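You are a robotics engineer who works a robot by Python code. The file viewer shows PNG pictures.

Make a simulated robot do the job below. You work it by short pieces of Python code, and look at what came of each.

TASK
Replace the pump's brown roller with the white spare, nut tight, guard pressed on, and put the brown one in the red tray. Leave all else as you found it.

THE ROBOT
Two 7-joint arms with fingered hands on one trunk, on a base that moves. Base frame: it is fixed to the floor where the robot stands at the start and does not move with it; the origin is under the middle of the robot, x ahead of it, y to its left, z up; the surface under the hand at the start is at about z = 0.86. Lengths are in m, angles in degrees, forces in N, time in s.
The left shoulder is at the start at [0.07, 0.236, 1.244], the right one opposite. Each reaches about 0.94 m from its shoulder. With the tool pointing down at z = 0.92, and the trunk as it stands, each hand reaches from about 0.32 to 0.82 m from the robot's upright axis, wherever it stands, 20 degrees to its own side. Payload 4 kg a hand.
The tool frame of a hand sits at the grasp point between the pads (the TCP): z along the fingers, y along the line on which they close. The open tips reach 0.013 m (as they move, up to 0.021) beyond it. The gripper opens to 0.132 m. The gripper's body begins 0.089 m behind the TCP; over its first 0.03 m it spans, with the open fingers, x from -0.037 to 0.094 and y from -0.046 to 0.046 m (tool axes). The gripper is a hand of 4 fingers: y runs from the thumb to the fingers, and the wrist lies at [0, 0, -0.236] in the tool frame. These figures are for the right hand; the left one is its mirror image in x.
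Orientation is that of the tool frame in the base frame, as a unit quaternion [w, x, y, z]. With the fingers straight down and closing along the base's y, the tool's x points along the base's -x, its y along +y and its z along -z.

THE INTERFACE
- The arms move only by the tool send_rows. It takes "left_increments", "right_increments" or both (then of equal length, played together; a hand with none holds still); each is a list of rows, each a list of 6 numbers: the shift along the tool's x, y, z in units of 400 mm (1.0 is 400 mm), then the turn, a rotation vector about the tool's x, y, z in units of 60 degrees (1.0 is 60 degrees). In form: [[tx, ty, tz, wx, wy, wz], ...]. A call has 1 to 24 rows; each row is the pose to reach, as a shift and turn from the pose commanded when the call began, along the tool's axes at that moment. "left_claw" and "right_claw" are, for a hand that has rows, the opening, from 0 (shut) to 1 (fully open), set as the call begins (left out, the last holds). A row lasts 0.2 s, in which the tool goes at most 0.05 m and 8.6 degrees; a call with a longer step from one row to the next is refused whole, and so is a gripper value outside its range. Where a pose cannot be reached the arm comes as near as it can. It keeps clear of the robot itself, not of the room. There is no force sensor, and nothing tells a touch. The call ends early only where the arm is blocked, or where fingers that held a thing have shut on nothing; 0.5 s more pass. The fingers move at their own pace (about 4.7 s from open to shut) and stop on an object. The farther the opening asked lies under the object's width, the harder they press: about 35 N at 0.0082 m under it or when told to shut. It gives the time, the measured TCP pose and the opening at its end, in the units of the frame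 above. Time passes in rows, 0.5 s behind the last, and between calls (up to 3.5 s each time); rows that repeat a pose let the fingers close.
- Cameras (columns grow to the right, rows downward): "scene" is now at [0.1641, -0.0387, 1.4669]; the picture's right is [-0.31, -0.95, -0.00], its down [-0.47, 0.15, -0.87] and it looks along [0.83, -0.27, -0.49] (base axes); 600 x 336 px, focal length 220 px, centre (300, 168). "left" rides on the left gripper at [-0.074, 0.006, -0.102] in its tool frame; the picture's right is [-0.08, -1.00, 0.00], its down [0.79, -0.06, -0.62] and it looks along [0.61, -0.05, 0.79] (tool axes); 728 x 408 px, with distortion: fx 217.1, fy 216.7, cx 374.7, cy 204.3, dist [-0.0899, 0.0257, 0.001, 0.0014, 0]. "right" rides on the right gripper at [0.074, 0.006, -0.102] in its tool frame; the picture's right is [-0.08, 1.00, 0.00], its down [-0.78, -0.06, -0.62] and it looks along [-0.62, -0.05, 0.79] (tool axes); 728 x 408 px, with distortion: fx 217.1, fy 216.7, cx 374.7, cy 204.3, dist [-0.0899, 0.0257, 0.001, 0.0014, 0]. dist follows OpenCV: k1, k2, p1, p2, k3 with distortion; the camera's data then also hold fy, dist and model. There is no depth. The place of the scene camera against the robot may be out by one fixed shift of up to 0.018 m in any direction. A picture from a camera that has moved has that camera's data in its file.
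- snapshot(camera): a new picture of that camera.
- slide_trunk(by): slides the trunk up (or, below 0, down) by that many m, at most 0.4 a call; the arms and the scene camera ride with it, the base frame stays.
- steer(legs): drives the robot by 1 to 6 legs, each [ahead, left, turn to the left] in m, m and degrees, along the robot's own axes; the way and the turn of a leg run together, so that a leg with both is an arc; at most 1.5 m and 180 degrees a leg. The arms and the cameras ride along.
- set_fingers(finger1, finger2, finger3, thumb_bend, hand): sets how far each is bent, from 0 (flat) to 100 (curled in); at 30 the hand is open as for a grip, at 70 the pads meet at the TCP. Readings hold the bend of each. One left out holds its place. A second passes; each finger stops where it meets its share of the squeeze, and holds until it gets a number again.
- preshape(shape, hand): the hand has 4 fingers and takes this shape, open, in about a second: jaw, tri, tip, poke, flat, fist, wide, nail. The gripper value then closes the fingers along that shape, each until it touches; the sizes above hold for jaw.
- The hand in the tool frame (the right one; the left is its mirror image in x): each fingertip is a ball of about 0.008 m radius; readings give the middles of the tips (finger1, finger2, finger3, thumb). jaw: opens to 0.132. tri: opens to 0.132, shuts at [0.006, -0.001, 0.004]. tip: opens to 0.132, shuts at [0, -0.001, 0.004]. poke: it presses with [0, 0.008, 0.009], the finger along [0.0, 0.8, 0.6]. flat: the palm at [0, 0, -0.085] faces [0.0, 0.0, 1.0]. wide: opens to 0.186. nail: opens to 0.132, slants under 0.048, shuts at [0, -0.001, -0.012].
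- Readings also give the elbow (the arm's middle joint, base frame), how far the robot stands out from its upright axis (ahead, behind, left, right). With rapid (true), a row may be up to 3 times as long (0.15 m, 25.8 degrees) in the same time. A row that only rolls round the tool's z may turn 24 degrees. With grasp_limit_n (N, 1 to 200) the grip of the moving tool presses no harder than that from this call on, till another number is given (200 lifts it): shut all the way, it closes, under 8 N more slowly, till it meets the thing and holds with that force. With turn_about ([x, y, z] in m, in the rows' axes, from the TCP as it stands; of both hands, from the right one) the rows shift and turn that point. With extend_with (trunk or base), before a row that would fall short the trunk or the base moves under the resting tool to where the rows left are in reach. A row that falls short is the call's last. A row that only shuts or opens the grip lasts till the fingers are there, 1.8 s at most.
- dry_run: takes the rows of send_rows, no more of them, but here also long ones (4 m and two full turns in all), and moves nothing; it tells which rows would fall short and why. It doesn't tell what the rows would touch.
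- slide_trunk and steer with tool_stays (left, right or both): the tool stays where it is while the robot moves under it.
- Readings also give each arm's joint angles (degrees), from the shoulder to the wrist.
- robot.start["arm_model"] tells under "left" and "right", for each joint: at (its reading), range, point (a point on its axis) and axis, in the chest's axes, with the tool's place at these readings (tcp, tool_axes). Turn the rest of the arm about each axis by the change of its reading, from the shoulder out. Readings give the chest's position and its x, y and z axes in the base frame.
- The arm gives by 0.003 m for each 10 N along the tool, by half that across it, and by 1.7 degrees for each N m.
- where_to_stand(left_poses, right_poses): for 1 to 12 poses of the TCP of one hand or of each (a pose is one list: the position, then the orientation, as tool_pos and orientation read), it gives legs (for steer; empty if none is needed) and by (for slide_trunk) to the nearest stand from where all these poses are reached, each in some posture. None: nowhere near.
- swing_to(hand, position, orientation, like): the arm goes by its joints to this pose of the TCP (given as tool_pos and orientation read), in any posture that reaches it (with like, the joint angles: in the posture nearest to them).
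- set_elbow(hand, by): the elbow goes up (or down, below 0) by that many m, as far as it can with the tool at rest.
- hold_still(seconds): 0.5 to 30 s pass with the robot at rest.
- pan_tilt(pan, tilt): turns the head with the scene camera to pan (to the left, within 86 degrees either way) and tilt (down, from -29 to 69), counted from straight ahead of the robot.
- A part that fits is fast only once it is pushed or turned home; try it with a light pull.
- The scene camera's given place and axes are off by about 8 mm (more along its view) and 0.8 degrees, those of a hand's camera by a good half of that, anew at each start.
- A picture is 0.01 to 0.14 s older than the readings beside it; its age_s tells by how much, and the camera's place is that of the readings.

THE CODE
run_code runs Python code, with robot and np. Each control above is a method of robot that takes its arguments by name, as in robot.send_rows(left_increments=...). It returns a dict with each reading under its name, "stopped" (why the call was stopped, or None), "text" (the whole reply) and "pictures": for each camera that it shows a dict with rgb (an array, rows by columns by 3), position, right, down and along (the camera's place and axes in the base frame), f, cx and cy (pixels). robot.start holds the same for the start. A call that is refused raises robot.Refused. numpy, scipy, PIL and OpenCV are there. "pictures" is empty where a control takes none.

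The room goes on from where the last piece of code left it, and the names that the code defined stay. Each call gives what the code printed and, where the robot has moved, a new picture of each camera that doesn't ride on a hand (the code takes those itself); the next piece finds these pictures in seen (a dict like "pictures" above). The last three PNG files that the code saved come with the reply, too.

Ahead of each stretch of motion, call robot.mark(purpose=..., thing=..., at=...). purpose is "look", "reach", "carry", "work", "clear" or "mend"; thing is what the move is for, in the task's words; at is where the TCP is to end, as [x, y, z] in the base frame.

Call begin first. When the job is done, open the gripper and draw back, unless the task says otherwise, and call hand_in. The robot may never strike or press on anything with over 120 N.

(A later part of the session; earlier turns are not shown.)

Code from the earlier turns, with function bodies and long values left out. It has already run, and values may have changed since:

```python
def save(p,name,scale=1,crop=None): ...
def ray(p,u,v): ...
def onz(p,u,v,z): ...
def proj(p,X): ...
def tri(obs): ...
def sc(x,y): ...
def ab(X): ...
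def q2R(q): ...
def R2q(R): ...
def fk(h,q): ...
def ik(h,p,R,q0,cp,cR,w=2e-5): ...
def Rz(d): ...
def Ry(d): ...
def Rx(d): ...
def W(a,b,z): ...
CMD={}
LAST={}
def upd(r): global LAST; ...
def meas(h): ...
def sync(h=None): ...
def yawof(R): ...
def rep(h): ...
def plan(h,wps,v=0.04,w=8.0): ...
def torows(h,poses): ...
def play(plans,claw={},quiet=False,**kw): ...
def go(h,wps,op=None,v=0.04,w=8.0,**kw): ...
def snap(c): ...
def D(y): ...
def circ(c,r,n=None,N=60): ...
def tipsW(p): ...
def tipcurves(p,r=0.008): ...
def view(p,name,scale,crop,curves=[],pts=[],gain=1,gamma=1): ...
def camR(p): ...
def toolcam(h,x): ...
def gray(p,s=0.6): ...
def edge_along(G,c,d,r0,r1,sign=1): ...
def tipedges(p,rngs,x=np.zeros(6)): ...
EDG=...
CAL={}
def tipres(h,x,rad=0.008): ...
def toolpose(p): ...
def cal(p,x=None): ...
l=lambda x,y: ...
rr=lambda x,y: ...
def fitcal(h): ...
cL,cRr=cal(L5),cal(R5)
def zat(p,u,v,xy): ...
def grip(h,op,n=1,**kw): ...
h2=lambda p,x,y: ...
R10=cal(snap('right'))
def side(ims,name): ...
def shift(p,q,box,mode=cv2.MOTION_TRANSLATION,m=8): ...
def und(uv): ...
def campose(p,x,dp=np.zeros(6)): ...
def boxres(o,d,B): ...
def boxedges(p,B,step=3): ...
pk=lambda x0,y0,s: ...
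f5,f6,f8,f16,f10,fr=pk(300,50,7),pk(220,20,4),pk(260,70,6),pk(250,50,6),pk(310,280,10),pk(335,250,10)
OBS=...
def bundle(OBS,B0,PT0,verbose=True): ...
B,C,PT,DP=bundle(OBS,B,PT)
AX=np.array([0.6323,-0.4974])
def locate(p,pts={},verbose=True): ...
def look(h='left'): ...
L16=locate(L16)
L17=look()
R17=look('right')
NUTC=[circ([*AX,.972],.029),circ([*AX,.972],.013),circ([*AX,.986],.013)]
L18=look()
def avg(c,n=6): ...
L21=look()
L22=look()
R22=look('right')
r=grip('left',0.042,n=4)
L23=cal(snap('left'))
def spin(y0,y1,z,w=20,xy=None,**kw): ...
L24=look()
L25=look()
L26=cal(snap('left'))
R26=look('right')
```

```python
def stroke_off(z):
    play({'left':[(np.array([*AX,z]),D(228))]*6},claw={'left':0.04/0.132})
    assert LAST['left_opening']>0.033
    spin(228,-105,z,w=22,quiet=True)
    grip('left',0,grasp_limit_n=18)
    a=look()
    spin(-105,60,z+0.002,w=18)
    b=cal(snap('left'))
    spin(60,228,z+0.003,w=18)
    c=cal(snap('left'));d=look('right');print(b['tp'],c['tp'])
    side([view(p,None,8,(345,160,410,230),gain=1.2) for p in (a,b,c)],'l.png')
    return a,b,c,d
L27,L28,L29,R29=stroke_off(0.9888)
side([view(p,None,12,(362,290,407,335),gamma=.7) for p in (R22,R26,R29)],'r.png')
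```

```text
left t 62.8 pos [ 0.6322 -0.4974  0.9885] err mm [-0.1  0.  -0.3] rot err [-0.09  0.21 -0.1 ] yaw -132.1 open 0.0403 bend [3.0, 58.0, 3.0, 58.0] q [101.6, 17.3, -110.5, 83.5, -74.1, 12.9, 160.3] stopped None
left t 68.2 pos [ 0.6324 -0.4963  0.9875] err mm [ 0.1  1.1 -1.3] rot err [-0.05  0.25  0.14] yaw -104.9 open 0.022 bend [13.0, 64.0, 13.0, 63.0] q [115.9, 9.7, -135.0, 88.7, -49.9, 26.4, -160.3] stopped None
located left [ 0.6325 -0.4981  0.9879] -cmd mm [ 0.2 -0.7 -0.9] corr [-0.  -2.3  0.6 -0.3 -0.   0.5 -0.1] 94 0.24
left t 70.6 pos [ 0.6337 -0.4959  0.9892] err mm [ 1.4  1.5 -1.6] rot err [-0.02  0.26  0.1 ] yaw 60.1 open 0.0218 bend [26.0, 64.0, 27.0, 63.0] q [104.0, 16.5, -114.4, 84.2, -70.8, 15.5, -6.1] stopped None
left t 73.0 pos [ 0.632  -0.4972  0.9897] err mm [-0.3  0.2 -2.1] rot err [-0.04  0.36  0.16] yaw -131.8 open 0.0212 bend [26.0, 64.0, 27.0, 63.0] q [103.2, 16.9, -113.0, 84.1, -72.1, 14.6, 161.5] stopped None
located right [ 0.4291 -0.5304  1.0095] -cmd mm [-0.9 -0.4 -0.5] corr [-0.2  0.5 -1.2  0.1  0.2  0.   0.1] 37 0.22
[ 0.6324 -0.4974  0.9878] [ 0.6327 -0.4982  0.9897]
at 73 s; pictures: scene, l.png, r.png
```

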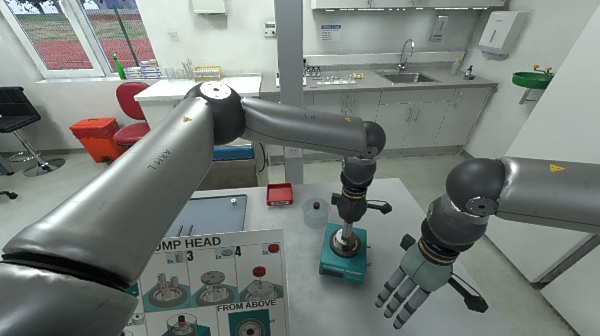

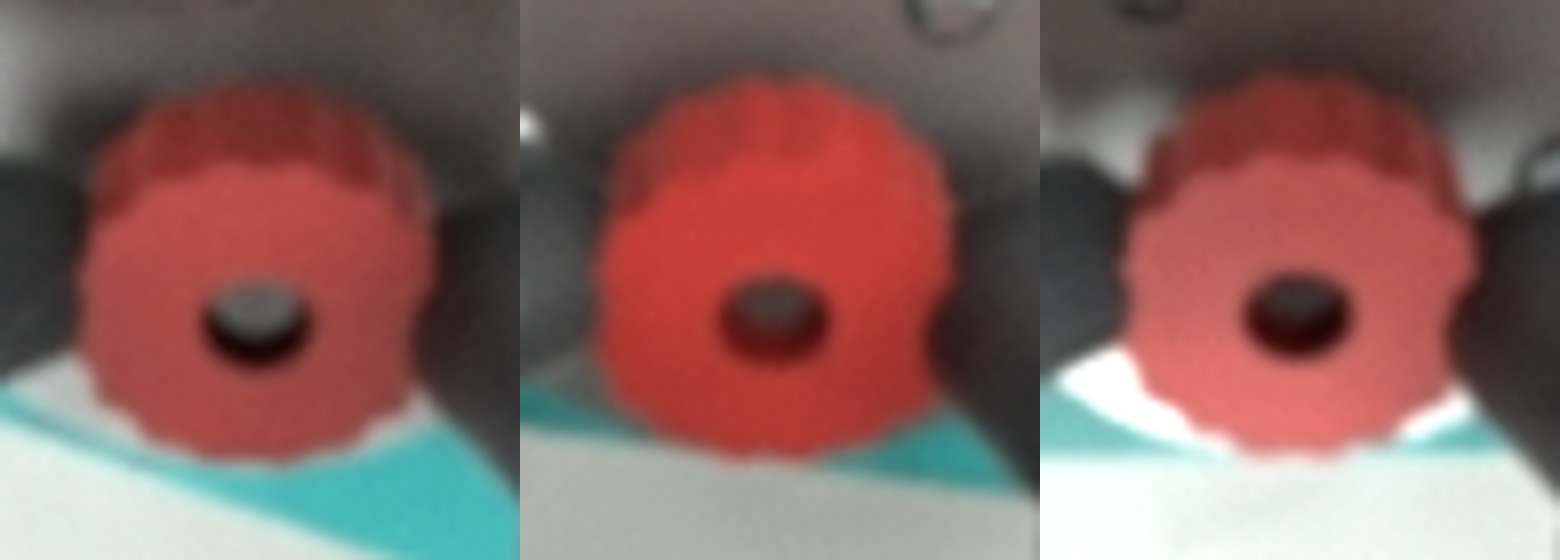

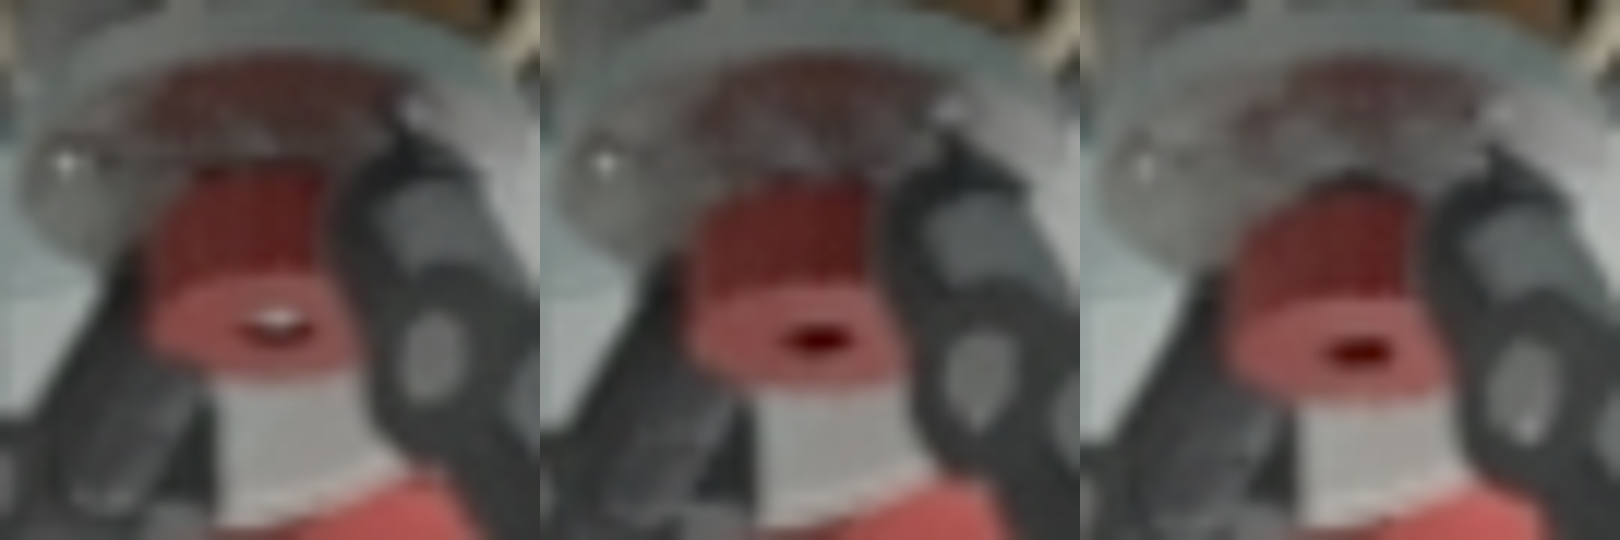

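```python
L30,L31,L32,R32=stroke_off(0.9899)
side([view(p,None,12,(362,290,407,335),gamma=.7) for p in (R26,R29,R32)],'r.png')
```

```text
left t 74.6 pos [ 0.6319 -0.4971  0.9893] err mm [-0.4  0.3 -0.6] rot err [ 0.01  0.26 -0.2 ] yaw -132.2 open 0.041 bend [2.0, 58.0, 1.0, 58.0] q [103.2, 16.8, -113.0, 83.9, -72.1, 14.6, 161.3] stopped None
left t 80.0 pos [ 0.6326 -0.497   0.9885] err mm [ 0.3  0.4 -1.4] rot err [ 0.16 -0.02  0.3 ] yaw -104.7 open 0.0225 bend [13.0, 65.0, 9.0, 63.0] q [115.9, 9.6, -134.7, 88.4, -50.6, 26.4, -160.3] stopped None
located left [ 0.6328 -0.498   0.9888] -cmd mm [ 0.5 -0.6 -1.1] corr [-0.3 -0.4  1.4 -0.1  0.1  0.1 -0.1] 91 0.23
left t 82.5 pos [ 0.6323 -0.4963  0.9892] err mm [ 0.   1.1 -2.7] rot err [0.04 0.16 0.  ] yaw 60.0 open 0.0213 bend [16.0, 64.0, 27.0, 63.0] q [103.5, 16.7, -113.2, 84.0, -72.0, 14.8, -6.5] stopped None
left t 84.9 pos [ 0.6328 -0.4972  0.9902] err mm [ 0.5  0.2 -2.7] rot err [-0.09  0.21  0.16] yaw -131.8 open 0.0203 bend [16.0, 65.0, 27.0, 63.0] q [103.1, 17.0, -112.2, 84.0, -72.8, 14.3, 161.4] stopped None
located right [ 0.4293 -0.5307  1.0094] -cmd mm [-0.7 -0.7 -0.6] corr [-0.4  0.  -1.5  0.   0.2 -0.   0.1] 34 0.11
[ 0.6316 -0.4963  0.9893] [ 0.6326 -0.4977  0.9908]
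at 85 s; pictures: scene, l.png, r.png
```

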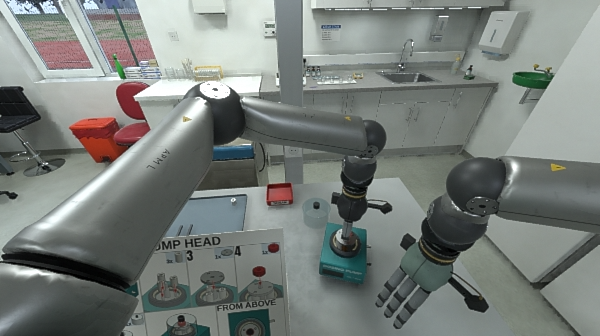

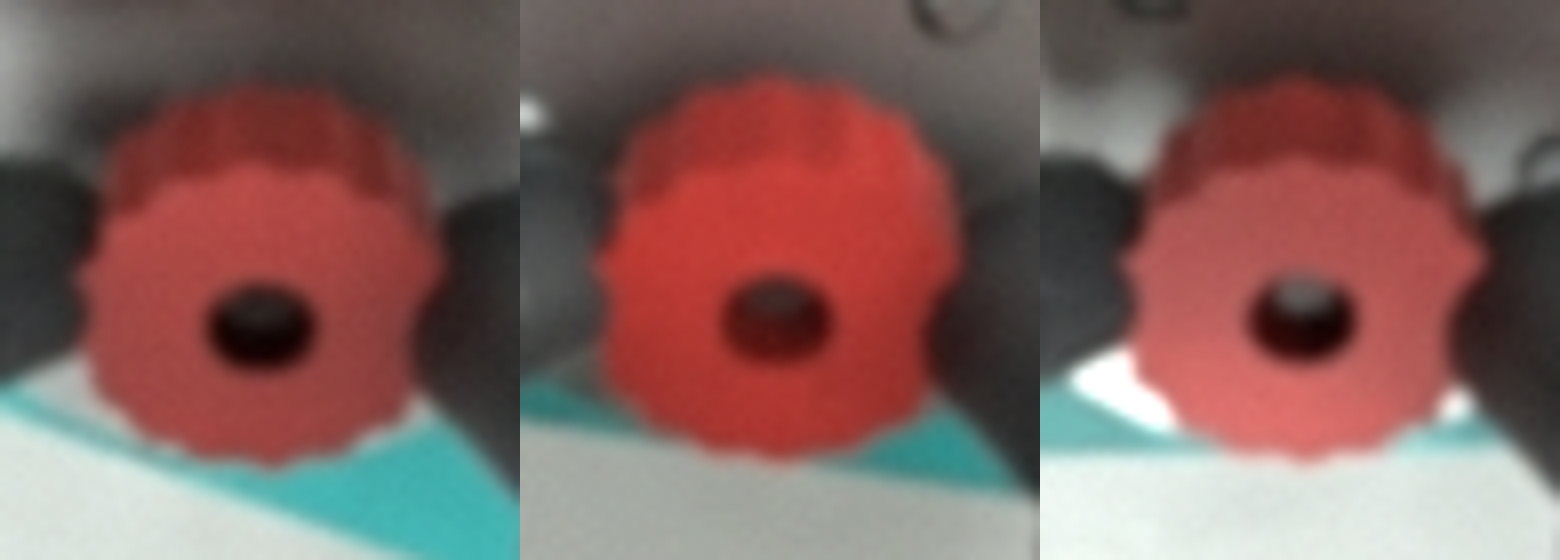

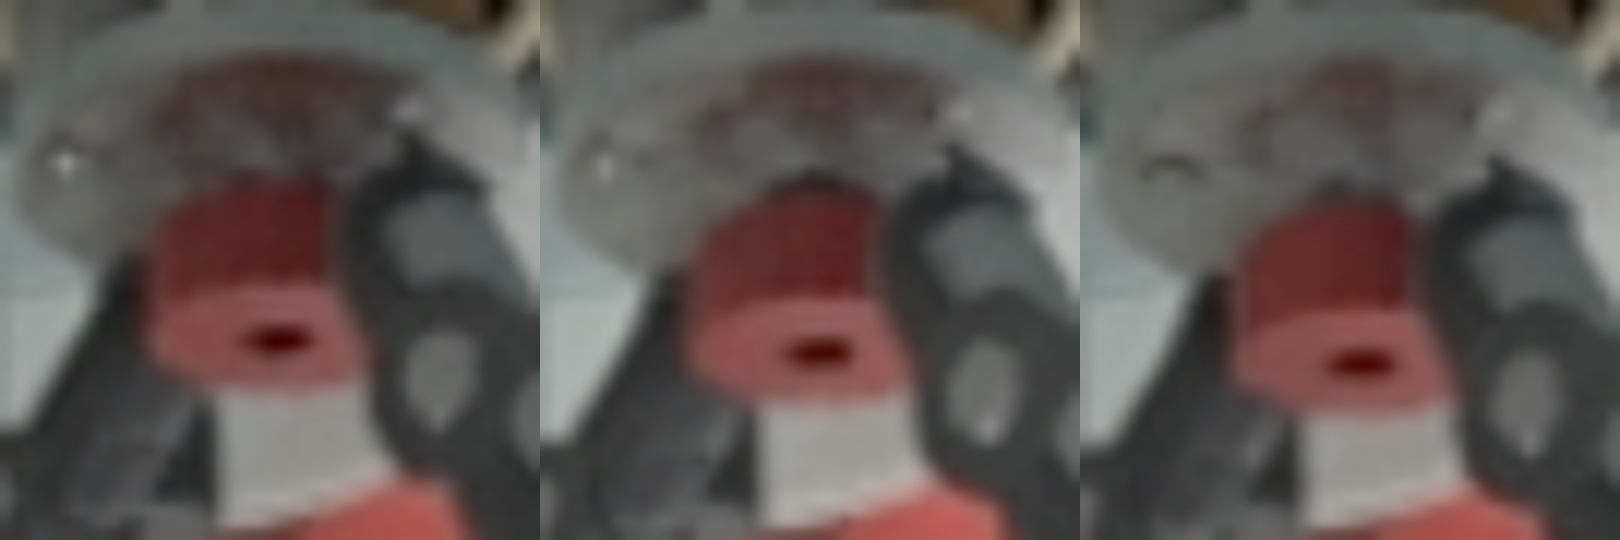

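```python
def nutrow(p):
    a=np.asarray(p['rgb']).astype(float)[300:345,383:388,0].mean(1)
    red=(np.asarray(p['rgb']).astype(float)[300:345,383:388]@[1,-.5,-.5]).mean(1)
    idx=np.where(red>25)[0];i0=idx[0];i1=i0
    while i1+1<len(red) and red[i1+1]>15: i1+=1
    seg=np.arange(i1-7,i1-1);i=seg[np.argmin(a[seg])];w=np.clip(np.median(a[[i-3,i+3]])-a[i-2:i+3],0,None)
    return 300+(w*np.arange(i-2,i+3)).sum()/w.sum()
def nutz(p): return zat(p,385,nutrow(p),AX)
R10l=locate(R10,verbose=False)
print([round(nutz(p),4) for p in (R10l,R22,R26,R29,R32)])
zprev=nutz(R32);zc=0.9899;NST=4;RS=[R32]
for k in range(2):
    zc+=0.0011;a,b,c,d=stroke_off(zc);NST+=1;RS.append(d)
    z=nutz(d);lag=zc+0.003-(c['tp'][2]+LAST['left_tool_pos'][2])/2;print('stroke',NST,'nut z',z,'rise',z-zprev,'lag',lag)
    free=abs(z-zprev-0.0011)>0.0007 or lag<0.001;zprev=z
    if free: break
side([view(p,None,12,(362,290,407,335),gamma=.7) for p in RS[-3:]],'r.png')
```

```text
[np.float64(0.988), np.float64(0.989), np.float64(0.9895), np.float64(0.9906), np.float64(0.9918)]
left t 86.6 pos [ 0.6325 -0.4967  0.9897] err mm [ 0.2  0.7 -1.3] rot err [-0.09  0.21  0.16] yaw -131.8 open 0.04 bend [5.0, 58.0, 3.0, 58.0] q [103.0, 16.9, -112.2, 83.8, -72.9, 14.3, 161.3] stopped None
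left t 91.8 pos [ 0.632  -0.4969  0.9887] err mm [-0.3  0.5 -2.3] rot err [0.11 0.23 0.21] yaw -104.8 open 0.0241 bend [9.0, 64.0, 9.0, 63.0] q [115.7, 9.8, -134.5, 88.4, -50.7, 26.4, -160.7] stopped None
located left [ 0.6326 -0.4979  0.9893] -cmd mm [ 0.3 -0.5 -1.7] corr [ 0.7  0.   0.1  0.   0.   0.  -0. ] 89 0.2
left t 94.3 pos [ 0.6321 -0.4979  0.9929] err mm [-0.2 -0.5 -0.1] rot err [-0.16  0.04  0.1 ] yaw 60.1 open 0.0234 bend [27.0, 64.0, 26.0, 63.0] q [103.5, 16.7, -112.9, 84.1, -72.3, 14.6, -6.5] stopped None
left t 96.8 pos [ 0.6323 -0.497   0.9936] err mm [ 0.   0.4 -0.4] rot err [0.12 0.3  0.16] yaw -131.8 open 0.0234 bend [27.0, 64.0, 26.0, 63.0] q [102.9, 16.9, -111.7, 83.5, -73.5, 14.4, 160.9] stopped None
located right [ 0.4291 -0.5304  1.0095] -cmd mm [-0.9 -0.4 -0.5] corr [-0.4  0.1 -1.4  0.   0.2  0.   0.1] 33 0.1
[ 0.6325 -0.4963  0.9923] [ 0.6325 -0.4988  0.9919]
stroke 5 nut z 0.9959232102145121 rise 0.004168159044186548 lag 0.0012734762896001728
at 97 s; pictures: scene, l.png, r.png
```

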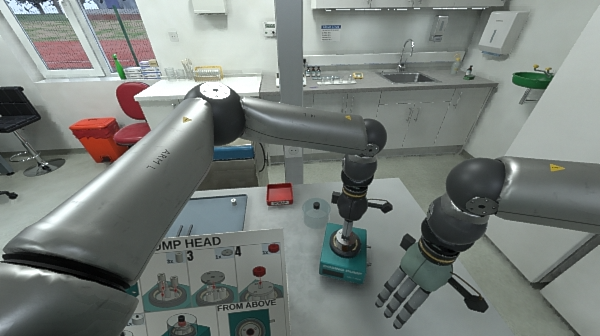

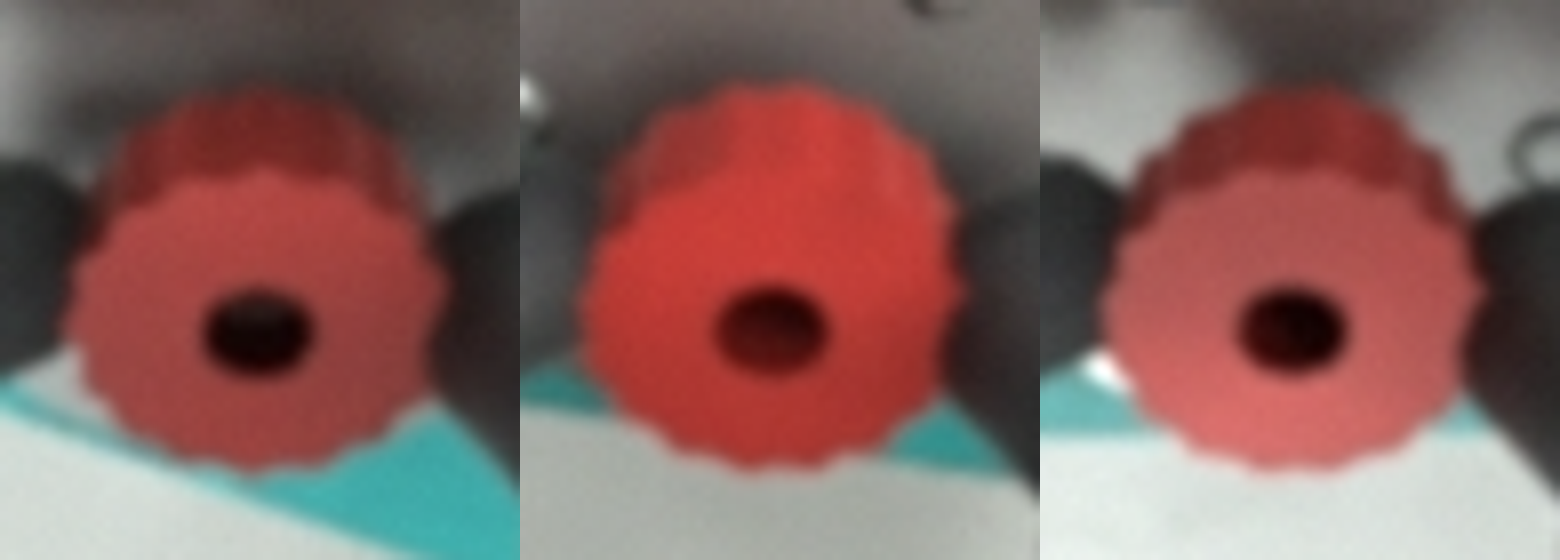

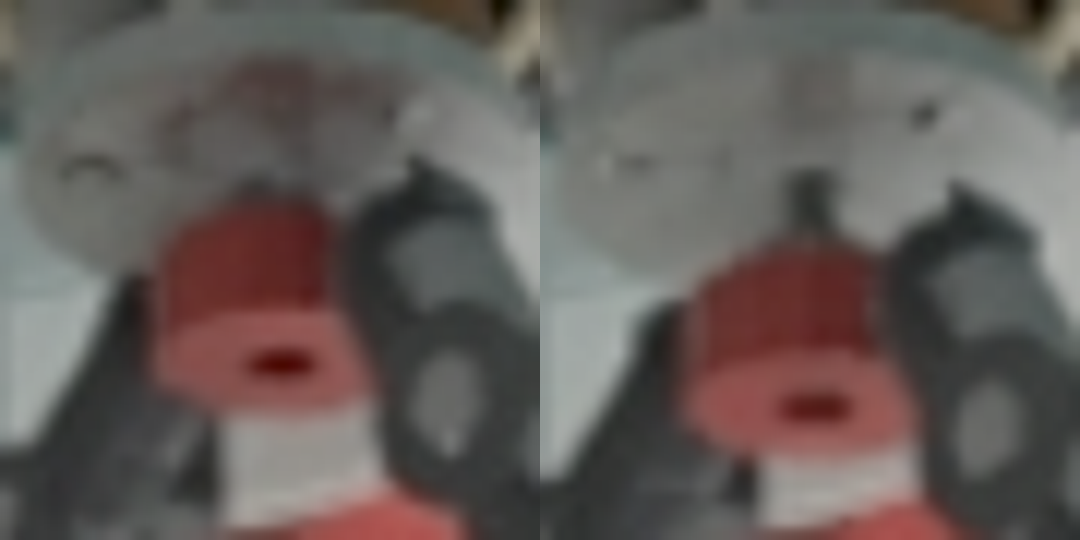

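```python
NS=W(.86,-.07,0.8715)
robot.mark(purpose='carry',thing='nut',at=list(NS))
go('left',[([*AX,1.006],None,0.003)])
L33=cal(snap('left'));R33=look('right')
side([view(L33,None,6,(320,140,430,240),gain=1.2),view(R33,None,10,(355,285,415,345),gamma=.7)],'l.png')
print(nutz(R33))
```

```text
left t 98.0 pos [ 0.6326 -0.4966  1.0063] err mm [0.3 0.8 0.3] rot err [ 0.27  0.24 -0.2 ] yaw -132.2 open 0.0234 bend [27.0, 64.0, 26.0, 63.0] q [103.9, 17.2, -111.1, 84.0, -74.5, 15.1, 160.6] stopped None
located right [ 0.4292 -0.5304  1.0096] -cmd mm [-0.8 -0.4 -0.4] corr [-0.2  0.2 -1.3  0.   0.2  0.   0.1] 37 0.15
1.0154642968348928
at 98 s; pictures: scene, l.png
```

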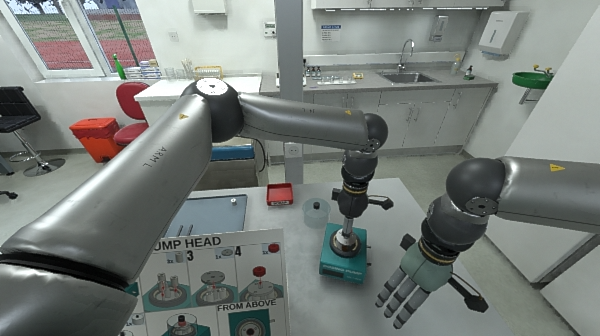

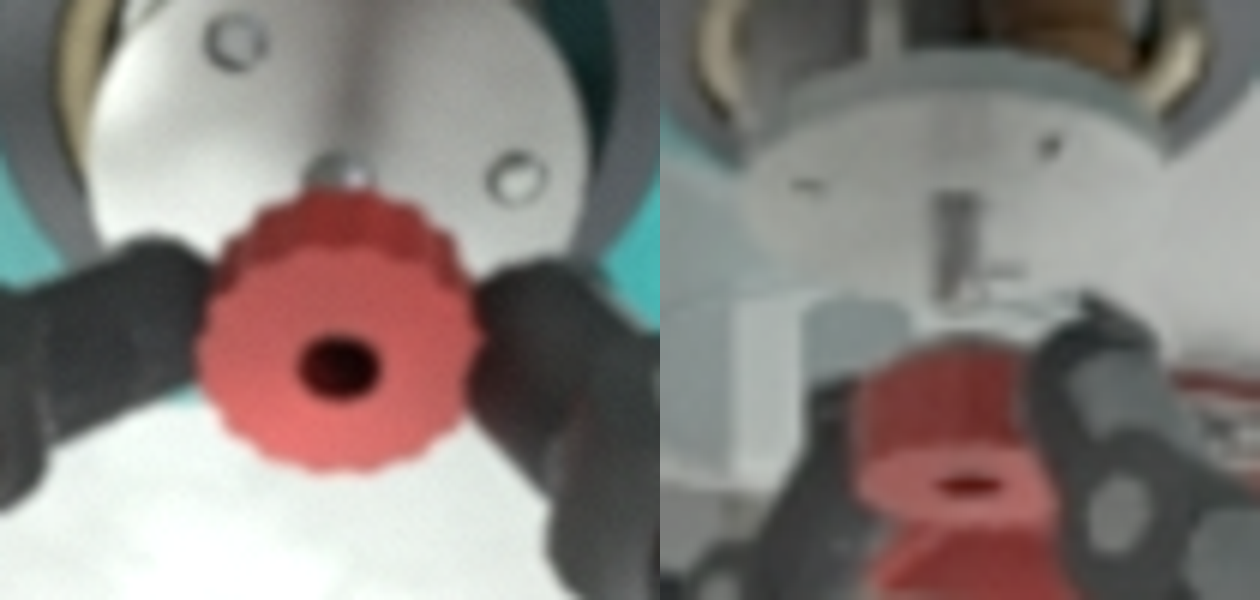

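```python
pl=plan('left',[(W(.79,-.26,1.025),D(212)),(W(.86,-.16,1.02),D(164)),(W(.865,-.08,0.99),D(126)),(W(.86,-.07,0.94),D(110),0.03),(W(.86,-.07,0.895),None,0.025),(W(.86,-.07,0.878),None,0.009)])
PLC=AX-0.004*np.array([np.cos(np.radians(143)),np.sin(np.radians(143))])*0.75
pr=[CMD['right']]*8+plan('right',[([0.56,-0.53,1.025],D(34),0.035),([*PLC,1.015],D(53),0.018)])
print(len(pl),len(pr))
play({'left':pl,'right':pr},claw={'right':0.08/0.132})
```

```text
19 17
left t 103.0 pos [ 0.797  -0.3273  0.8782] err mm [-1.6 -0.5  0.2] rot err [0.29 0.22 0.27] yaw 110.3 open 0.0234 bend [27.0, 64.0, 26.0, 63.0] q [96.7, 41.4, -124.8, 83.9, -60.4, 8.0, 19.8] stopped None
right t 103.0 pos [ 0.6331 -0.4982  1.0147] err mm [-1.6  1.  -0.3] rot err [ 0.05 -0.1  -0.02] yaw 53.0 open 0.0799 bend [46.0, 46.0, 46.0, 46.0] q [108.8, -13.3, -123.3, 62.0, -63.7, 33.1, -21.5] stopped None
at 103 s; pictures: scene
```

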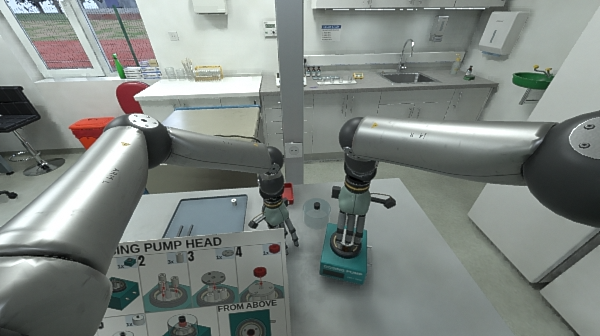

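```python
L34=cal(snap('left'));print(L34['tp']);R34=look('right');print(R34['tips'])
view(L34,'l.png',2,(0,0,728,408))
view(R34,'r.png',6,(250,50,500,250),tipcurves(R34)+[circ([*AX,.972],.029)]+[circ(PT[k],.003) for k in 'ABCS'],gamma=.8)
```

```text
[ 0.798  -0.3271  0.8769]
located right [ 0.6338 -0.5002  1.014 ] -cmd mm [-0.9 -1.  -1. ] corr [ 0.3 -0.8 -0.5 -0.   0.1  0.1 -0.1] 101 0.93
[[ 0.0232  0.0475  0.0054]
 [ 0.      0.0481  0.0049]
 [-0.0226  0.0479  0.0049]
 [-0.0005 -0.0485  0.0033]]
at 103 s; pictures: l.png, r.png
```

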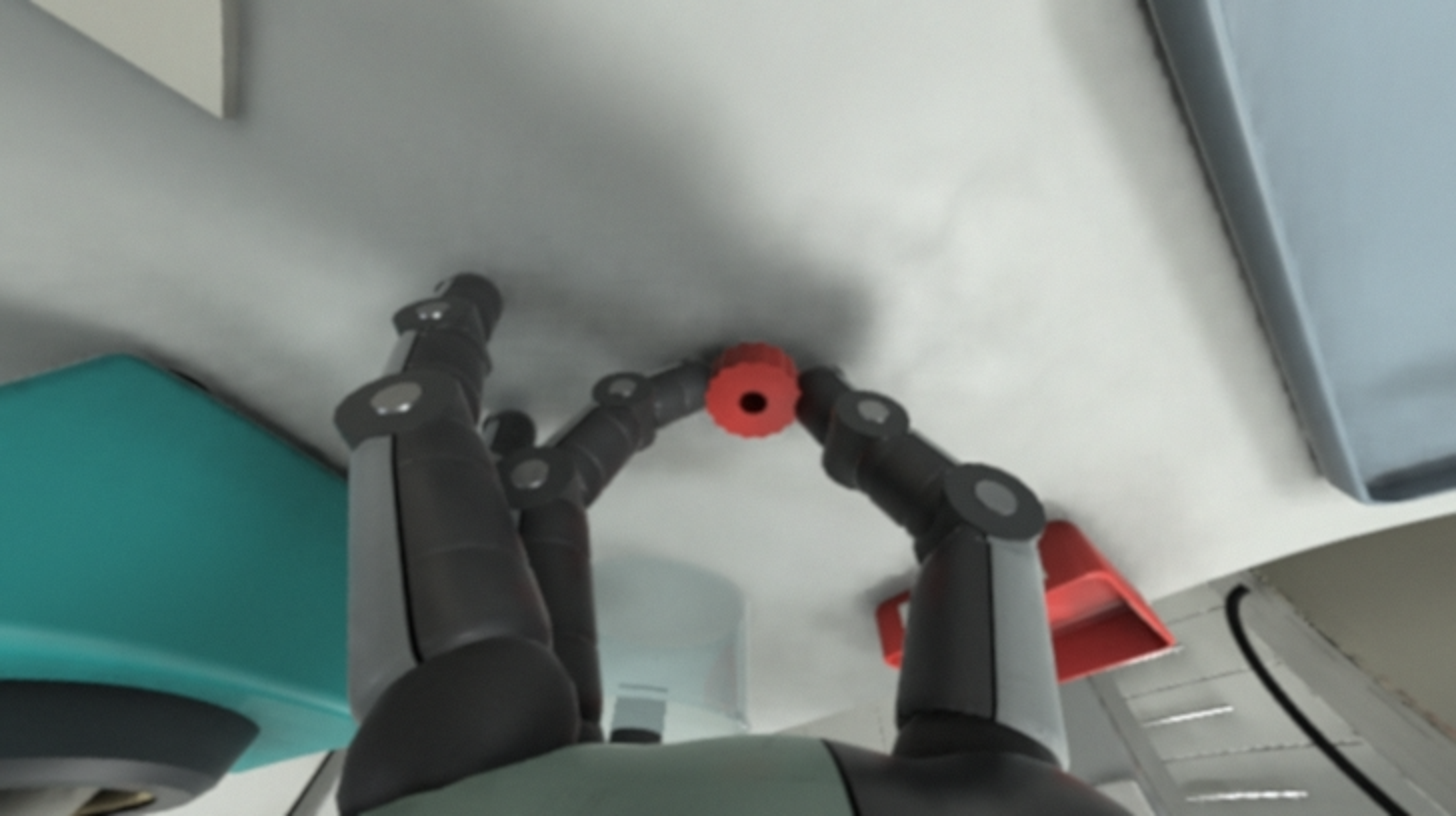

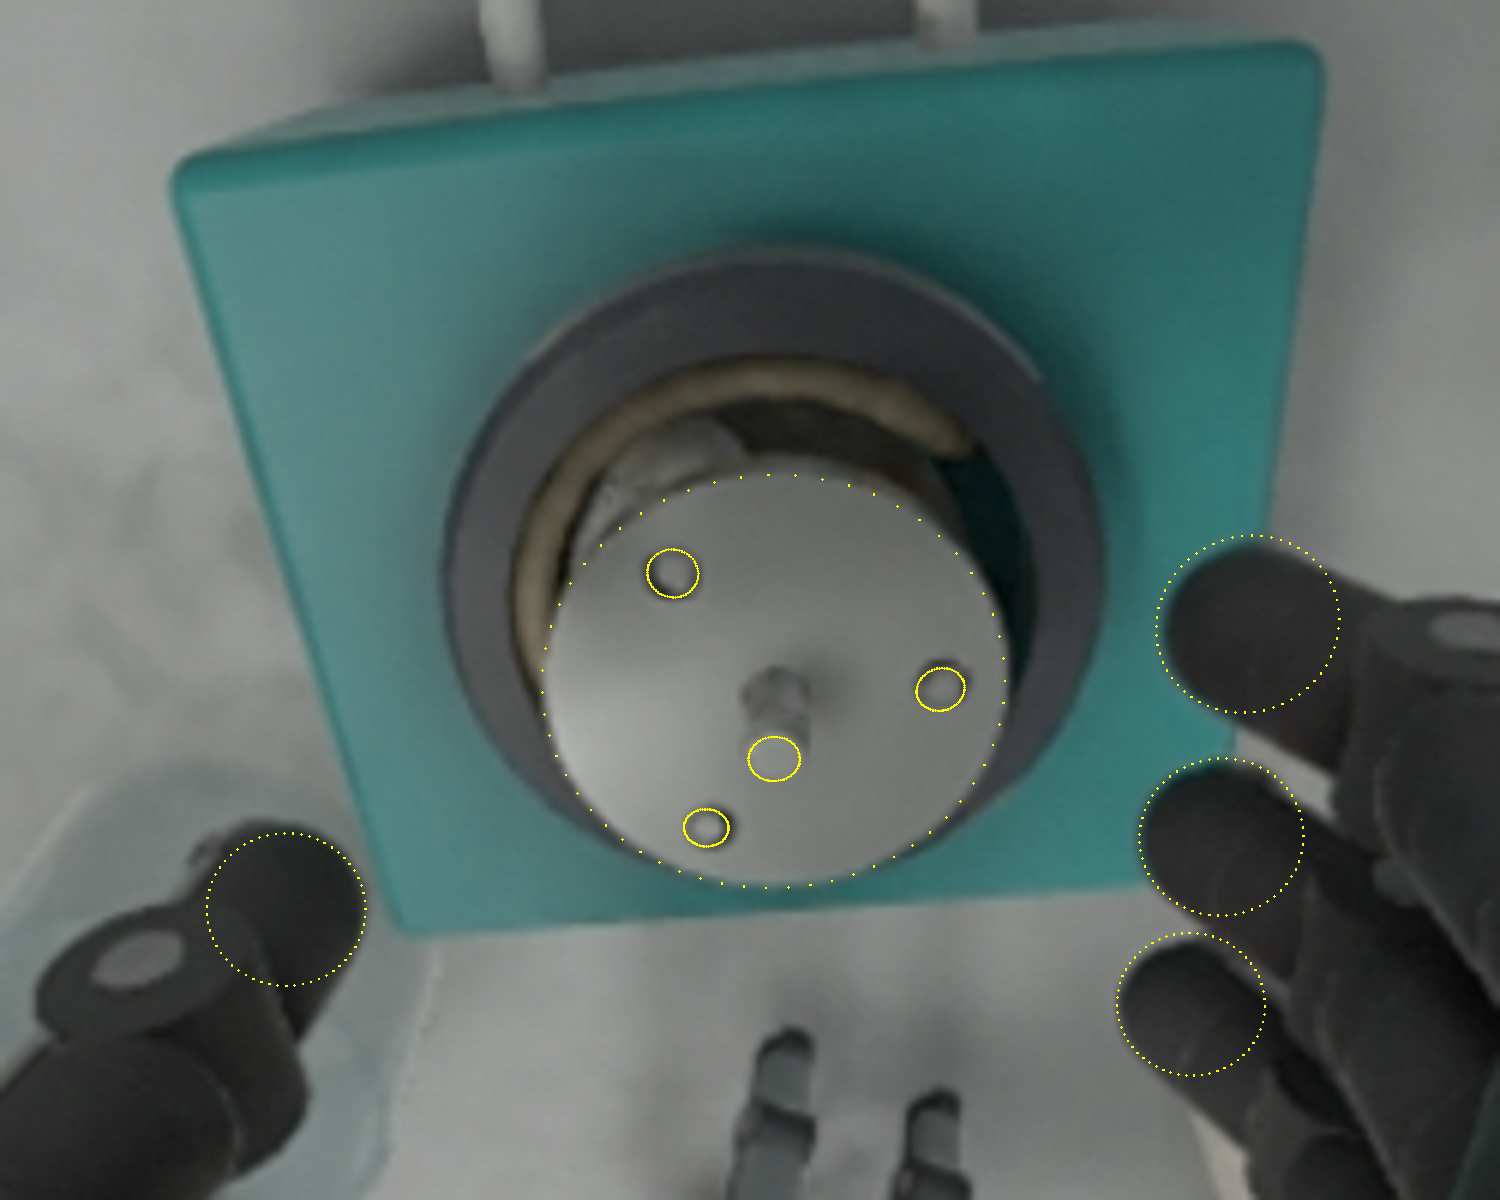

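```python
_be=boxedges
def boxedges(p,B,step=3):
    uv=_be(p,B,step);o,R=campose(p,CAL[p['cam']])
    if len(uv) and np.linalg.norm(o[:2]-B[:2])<0.16:
        B2=B.copy();B2[6]=B[5]-0.02;d=und(uv)@R.T
        uv=uv[abs(boxres(o,d,B2)[0]-boxres(o,d,B)[0])<1e-5]
    return uv
f33=pk(320,140,6);f23=pk(260,70,4)
def raw(p): return p.get('raw',p)
_loc=locate
def locate(p,pts={},verbose=True):
    q=_loc(raw(p),pts,verbose);q['raw']=raw(p);return q
R34r=cal(snap('right'))
EDG['right']+=tipedges(R34r,{0:(90,230),1:(90,220),2:(100,220),3:(-20,70)},CAL['right'])
EDG['left']+=tipedges(L17,{1:(-40,60),3:(130,200)},CAL['left'])+tipedges(L23,{1:(-40,60),3:(130,200)},CAL['left'])
OBS+=[(R34r,{'A':f16(708,827),'B':f16(673,573),'C':f16(943,688)}),(L33,{'B':f33(237,42),'C':f33(518,178)}),(L23,{'B':f23(395,355),'C':f23(600,454)}),(L34,{})]
B,C,PT,DP=bundle(OBS,B,PT);CAL.update(C)
R34=locate(R34r,{'A':f16(708,827),'B':f16(673,573),'C':f16(943,688)});L34=locate(L34);L16=locate(L16,verbose=False);cL=locate(cL,verbose=False)
print('stand corner',tri([h2(L34,223,117),(L16,*f16(600,1067)),h2(cL,491,159)]))
print('stand foot z',zat(*h2(L34,238,121),tri([h2(L34,223,117),(L16,*f16(600,1067)),h2(cL,491,159)])[0][:2]))
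```

```text
left 86 0.26 [-0.6  0.7 -0.2  0.3  0.1 -0.2  0.2] [array([0.08, 0.14]), array([-0.12, -0.07])]
left 112 0.2 [-0.1  0.3 -0.3  0.   0.1 -0.3  0.1] [array([0.05, 0.07]), array([-0.18, -0.03])]
left 112 0.14 [-1.1  0.2  0.5 -0.2  0.  -0.1  0.1] [array([-0.17,  0.  ]), array([0.03, 0.2 ])]
left 106 0.13 [-0.4 -1.2  0.4 -0.4  0.1  0.1  0. ] [array([-0.01, -0.14]), array([-0.05, -0.06]), array([-0.14,  0.23])]
left 117 0.12 [ 0.1  0.3  0.4  0.2  0.4  0.1 -0.2] [array([0.06, 0.06]), array([-0.09,  0.07]), array([0.01, 0.05]), array([-0.21, -0.12])]
left 52 0.27 [ 0.7 -0.2 -0.7  0.1 -0.2 -0.  -0.2] []
left 26 0.44 [ 0.7  0.4  0.2  0.4 -0.5 -0.1  0. ] [array([0.28, 0.04])]
right 38 0.22 [-0.1 -0.3  0.1  0.2  0.  -0.1 -0.1] [array([-0.13,  0.12]), array([-0.09, -0.1 ])]
right 33 0.37 [-0.1  0.  -0.1  0.1  0.1 -0.1  0.1] []
right 45 0.15 [-0.1 -0.  -0.2 -0.1  0.4  0.  -0. ] []
right 98 0.18 [ 0.2 -0.6 -0.4  0.2  0.  -0.1  0. ] [array([-0.18, -0.04]), array([0.  , 0.02]), array([ 0.11, -0.21])]
left 81 0.16 [ 0.5 -0.3 -0.3  0.1  0.3  0.2  0.1] [array([-0.1, -0.2]), array([-0.18,  0.24])]
left 93 0.15 [ 0.9 -0.   0.5 -0.2 -0.2  0.5 -0.1] [array([-0.01, -0.04]), array([-0.  ,  0.02])]
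left 28 0.77 [-0.5  0.2  0.4  0.   0.3 -0.  -0. ] []
B [ 0.632  -0.4975 -0.6404  0.0747  0.0647  0.9335  0.8636  0.0036] -36.69266690313922
{'left': array([-0.62, -0.83, -0.16,  1.47,  1.65, -1.46]), 'right': array([ 0.13, -0.68, -3.86,  2.29, -0.76,  1.73])} [0.26 0.33 0.47 1.82 1.51 1.57 0.33 0.37 0.54 1.98 1.51 1.44]
{'A': array([ 0.6513, -0.4891,  0.972 ]), 'B': array([ 0.6297, -0.5182,  0.9721]), 'C': array([ 0.6152, -0.4842,  0.9706]), 'S': array([ 0.6322, -0.4974,  0.9859])}
located right [ 0.6338 -0.4998  1.0141] -cmd mm [-0.9 -0.6 -0.9] corr [ 0.3 -0.5 -0.5  0.1  0.1 -0.1  0. ] 98 0.18
located left [ 0.7974 -0.3269  0.8774] -cmd mm [-1.1 -0.1 -0.6] corr [-0.5  0.2  0.5  0.   0.1  0.  -0. ] 28 0.77
stand corner (array([ 0.6542, -0.3155,  0.8616]), [0.0005, 0.0003, 0.0008])
stand foot z 0.8594526292125377
at 103 s; pictures: none, as the robot has not moved
```

```python
AX=np.array([0.6322,-0.4974])
CMD['right']=(CMD['right'][0]+np.array([-0.0008,-0.0005,-0.0008]),CMD['right'][1])
pl=plan('left',[([NS[0],NS[1],0.8718],None,0.002)]);pl+=[pl[-1]]
pr=plan('right',[([*PLC,0.99],D(53),0.005)])
play({'left':pl,'right':pr},claw={'right':0.074/0.132})
L35=cal(snap('left'))
robot.mark(purpose='reach',thing='rotor plate',at=[*PLC,0.973])
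pr=plan('right',[([*PLC,0.973],D(53),0.0028)])
play({'left':[CMD['left']]*7,'right':pr},claw={'left':0.045/0.132})
L36=cal(snap('left'))
side([view(p,None,5,(320,140,430,240),gain=1.2) for p in (L34,L35,L36)],'l.png')
R36=look('right');print(R36['tips'])
view(R36,'r.png',6,(250,70,500,270),tipcurves(R36)+[circ([*AX,.9715],.029),circ([*AX,.9655],.029)]+[circ(PT[k],.003) for k in 'ABCS'],gamma=.8)
```

```text
left t 104.4 pos [ 0.7982 -0.326   0.8735] err mm [-0.4  0.8  1.7] rot err [0.   0.   0.36] yaw 110.4 open 0.0231 bend [27.0, 64.0, 26.0, 63.0] q [96.1, 41.4, -124.8, 83.6, -59.9, 7.7, 19.7] stopped None
right t 104.4 pos [ 0.6345 -0.4979  0.991 ] err mm [-0.2  1.3  1. ] rot err [ 0.05 -0.1  -0.02] yaw 53.0 open 0.0726 bend [48.0, 48.0, 48.0, 48.0] q [106.1, -13.9, -124.3, 61.0, -62.4, 31.5, -21.3] stopped None
left t 106.4 pos [ 0.7982 -0.3261  0.8721] err mm [-0.4  0.7  0.3] rot err [ 0.07  0.09 -0.05] yaw 110.0 open 0.0348 bend [8.0, 67.0, 10.0, 58.0] q [96.1, 41.5, -124.8, 83.8, -59.7, 7.5, 19.4] stopped None
right t 106.4 pos [ 0.6355 -0.4985  0.9734] err mm [0.8 0.7 0.4] rot err [-0.1  -0.05 -0.02] yaw 53.0 open 0.0726 bend [48.0, 48.0, 48.0, 48.0] q [104.4, -14.2, -125.0, 60.3, -61.5, 30.3, -21.3] stopped None
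located right [ 0.6341 -0.499   0.9735] -cmd mm [-0.6  0.2  0.5] corr [-0.5 -1.5 -0.9  0.   0.3 -0.2  0. ] 79 0.13
[[ 0.0229  0.0452  0.0049]
 [-0.0002  0.0456  0.0047]
 [-0.0234  0.0455  0.0046]
 [ 0.     -0.0459  0.0022]]
at 107 s; pictures: scene, l.png, r.png
```

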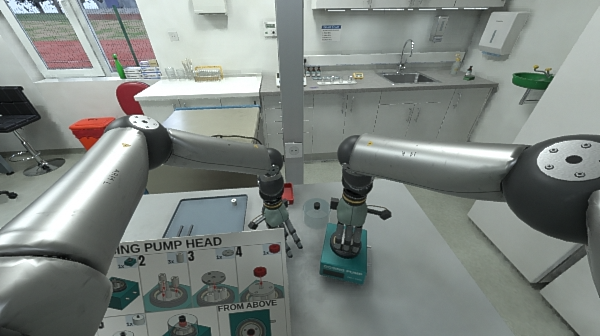

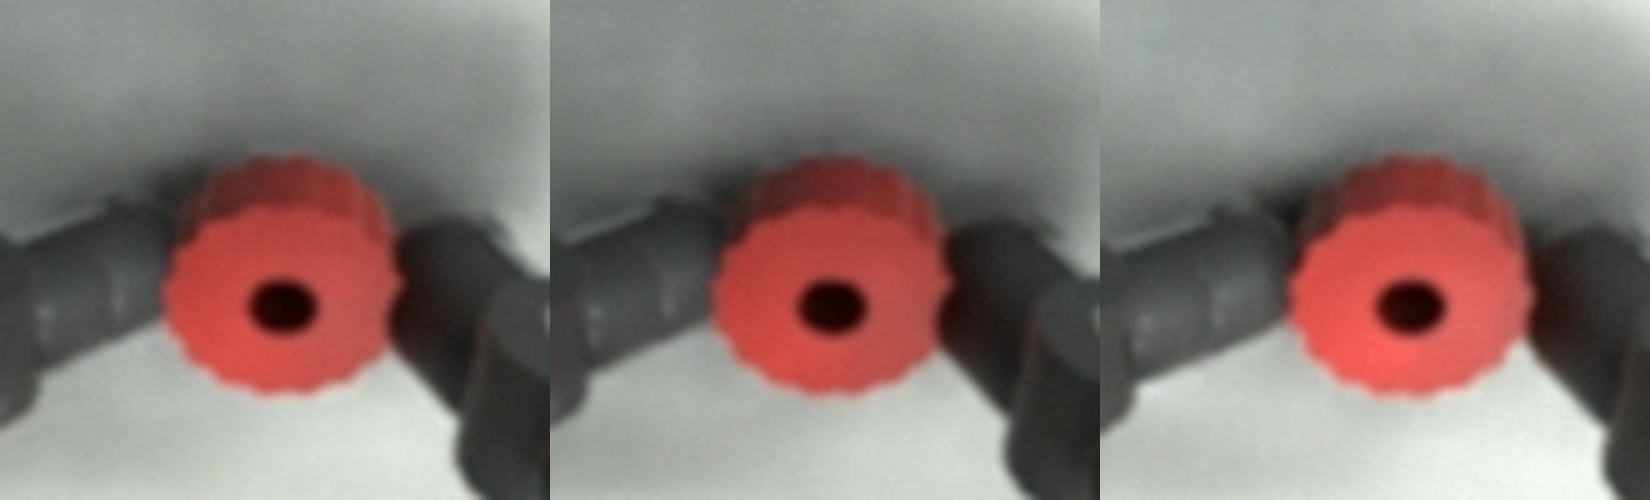

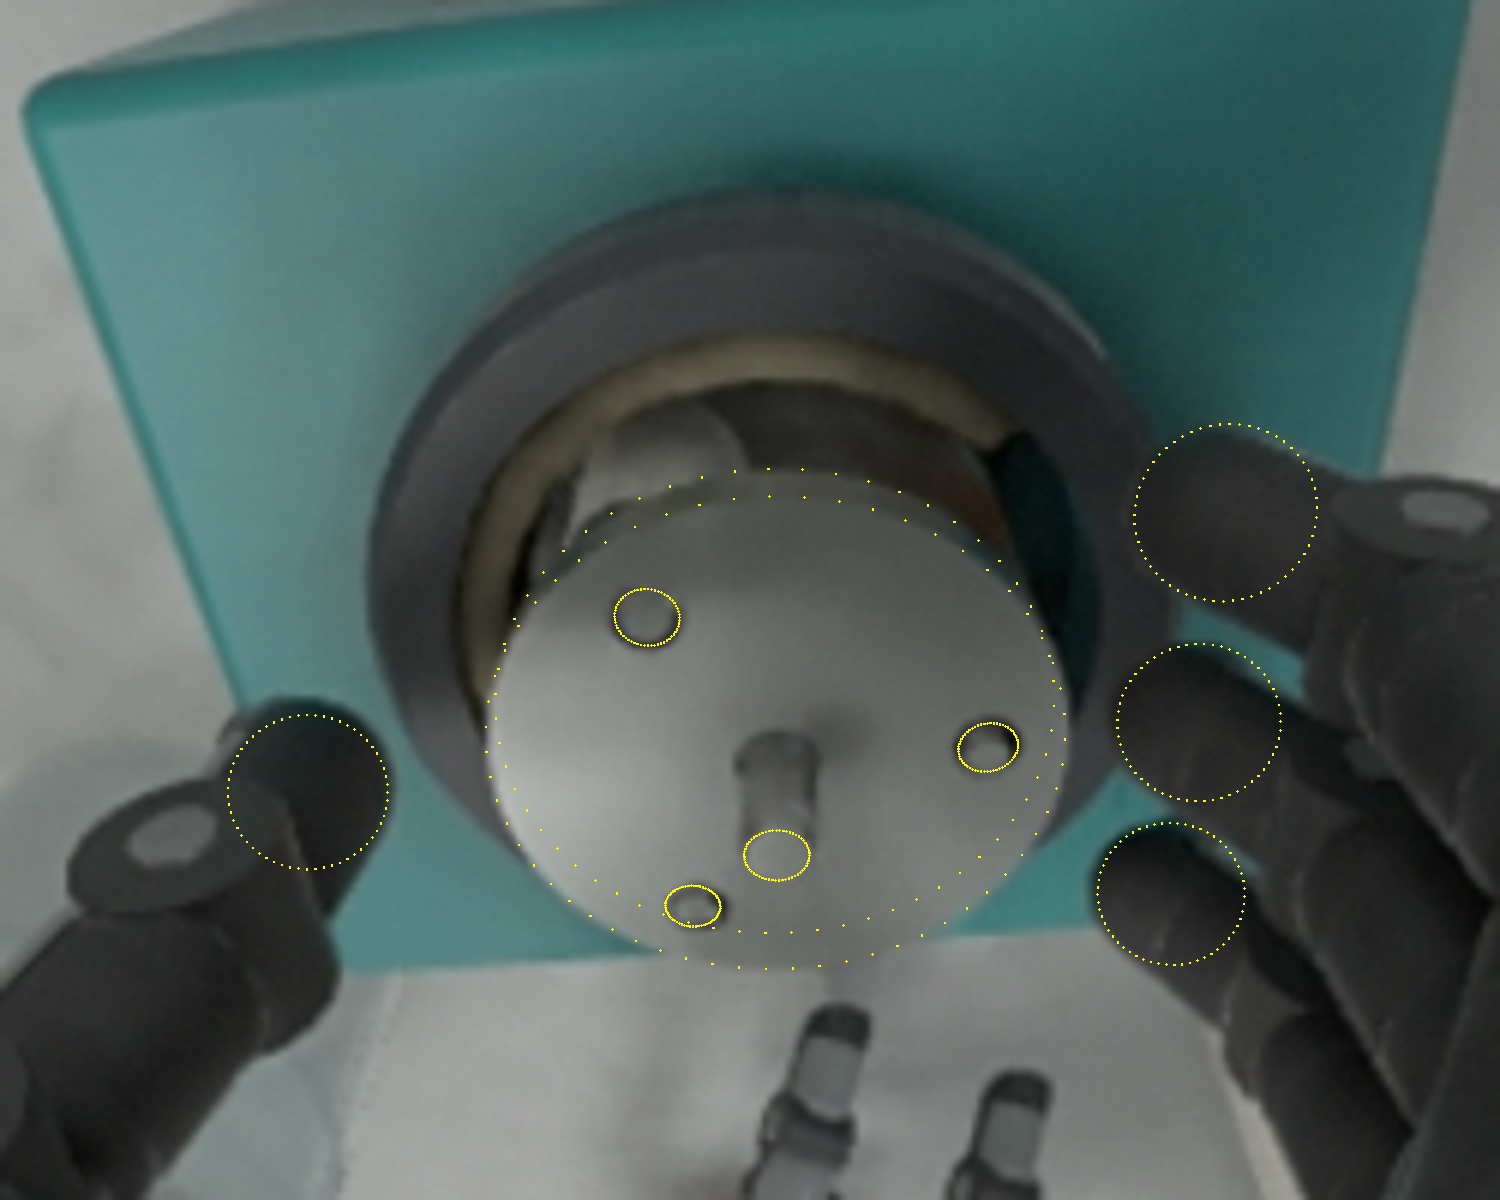

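```python
L37=cal(snap('left'))
go('right',[([*PLC,0.9721],None)],grasp_limit_n=14)
r=upd(robot.set_fingers(finger1=64,finger3=64,thumb_bend=62,hand='right'));rep('right');rep('left')
R37=look('right');print(R37['tips'])
L38=cal(snap('left'))
side([view(p,None,5,(300,140,450,240),gain=1.2) for p in (L37,L38)],'l.png')
PLATE=[circ([*AX,.9715],.029),circ([*AX,.9655],.029)]+[circ(PT[k],.003) for k in 'ABCS']
view(R37,'r.png',6,(250,70,500,270),tipcurves(R37)+PLATE,gamma=.8)
```

```text
right t 107.3 pos [ 0.634  -0.4991  0.9738] err mm [-0.7  0.1  1.7] rot err [ 0.05 -0.1  -0.02] yaw 53.0 open 0.0726 bend [48.0, 48.0, 48.0, 48.0] q [104.2, -14.1, -125.1, 60.3, -61.5, 30.2, -21.3] stopped None
right t 108.7 pos [ 0.6369 -0.5012  0.9738] err mm [ 2.2 -2.   1.7] rot err [-0.1  -0.31 -0.28] yaw 52.7 open 0.0501 bend [55.0, 48.0, 54.0, 59.0] q [104.3, -14.2, -125.1, 60.0, -61.5, 30.3, -21.3] stopped None
left t 108.7 pos [ 0.7964 -0.3269  0.8749] err mm [-2.2 -0.1  3.1] rot err [-0.02  0.57 -0.05] yaw 110.0 open 0.0458 bend [2.0, 55.0, 5.0, 56.0] q [96.2, 41.6, -124.7, 83.8, -59.8, 8.1, 19.2] stopped None
located right [ 0.6353 -0.5008  0.9733] -cmd mm [ 0.6 -1.6  1.2] corr [-0.7 -1.5 -0.4 -0.2  0.2  0.1 -0. ] 71 0.13
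[[ 0.0225  0.0317  0.007 ]
 [-0.0002  0.0456  0.0047]
 [-0.0238  0.0344  0.007 ]
 [-0.0007 -0.0298  0.004 ]]
at 109 s; pictures: scene, l.png, r.png
```

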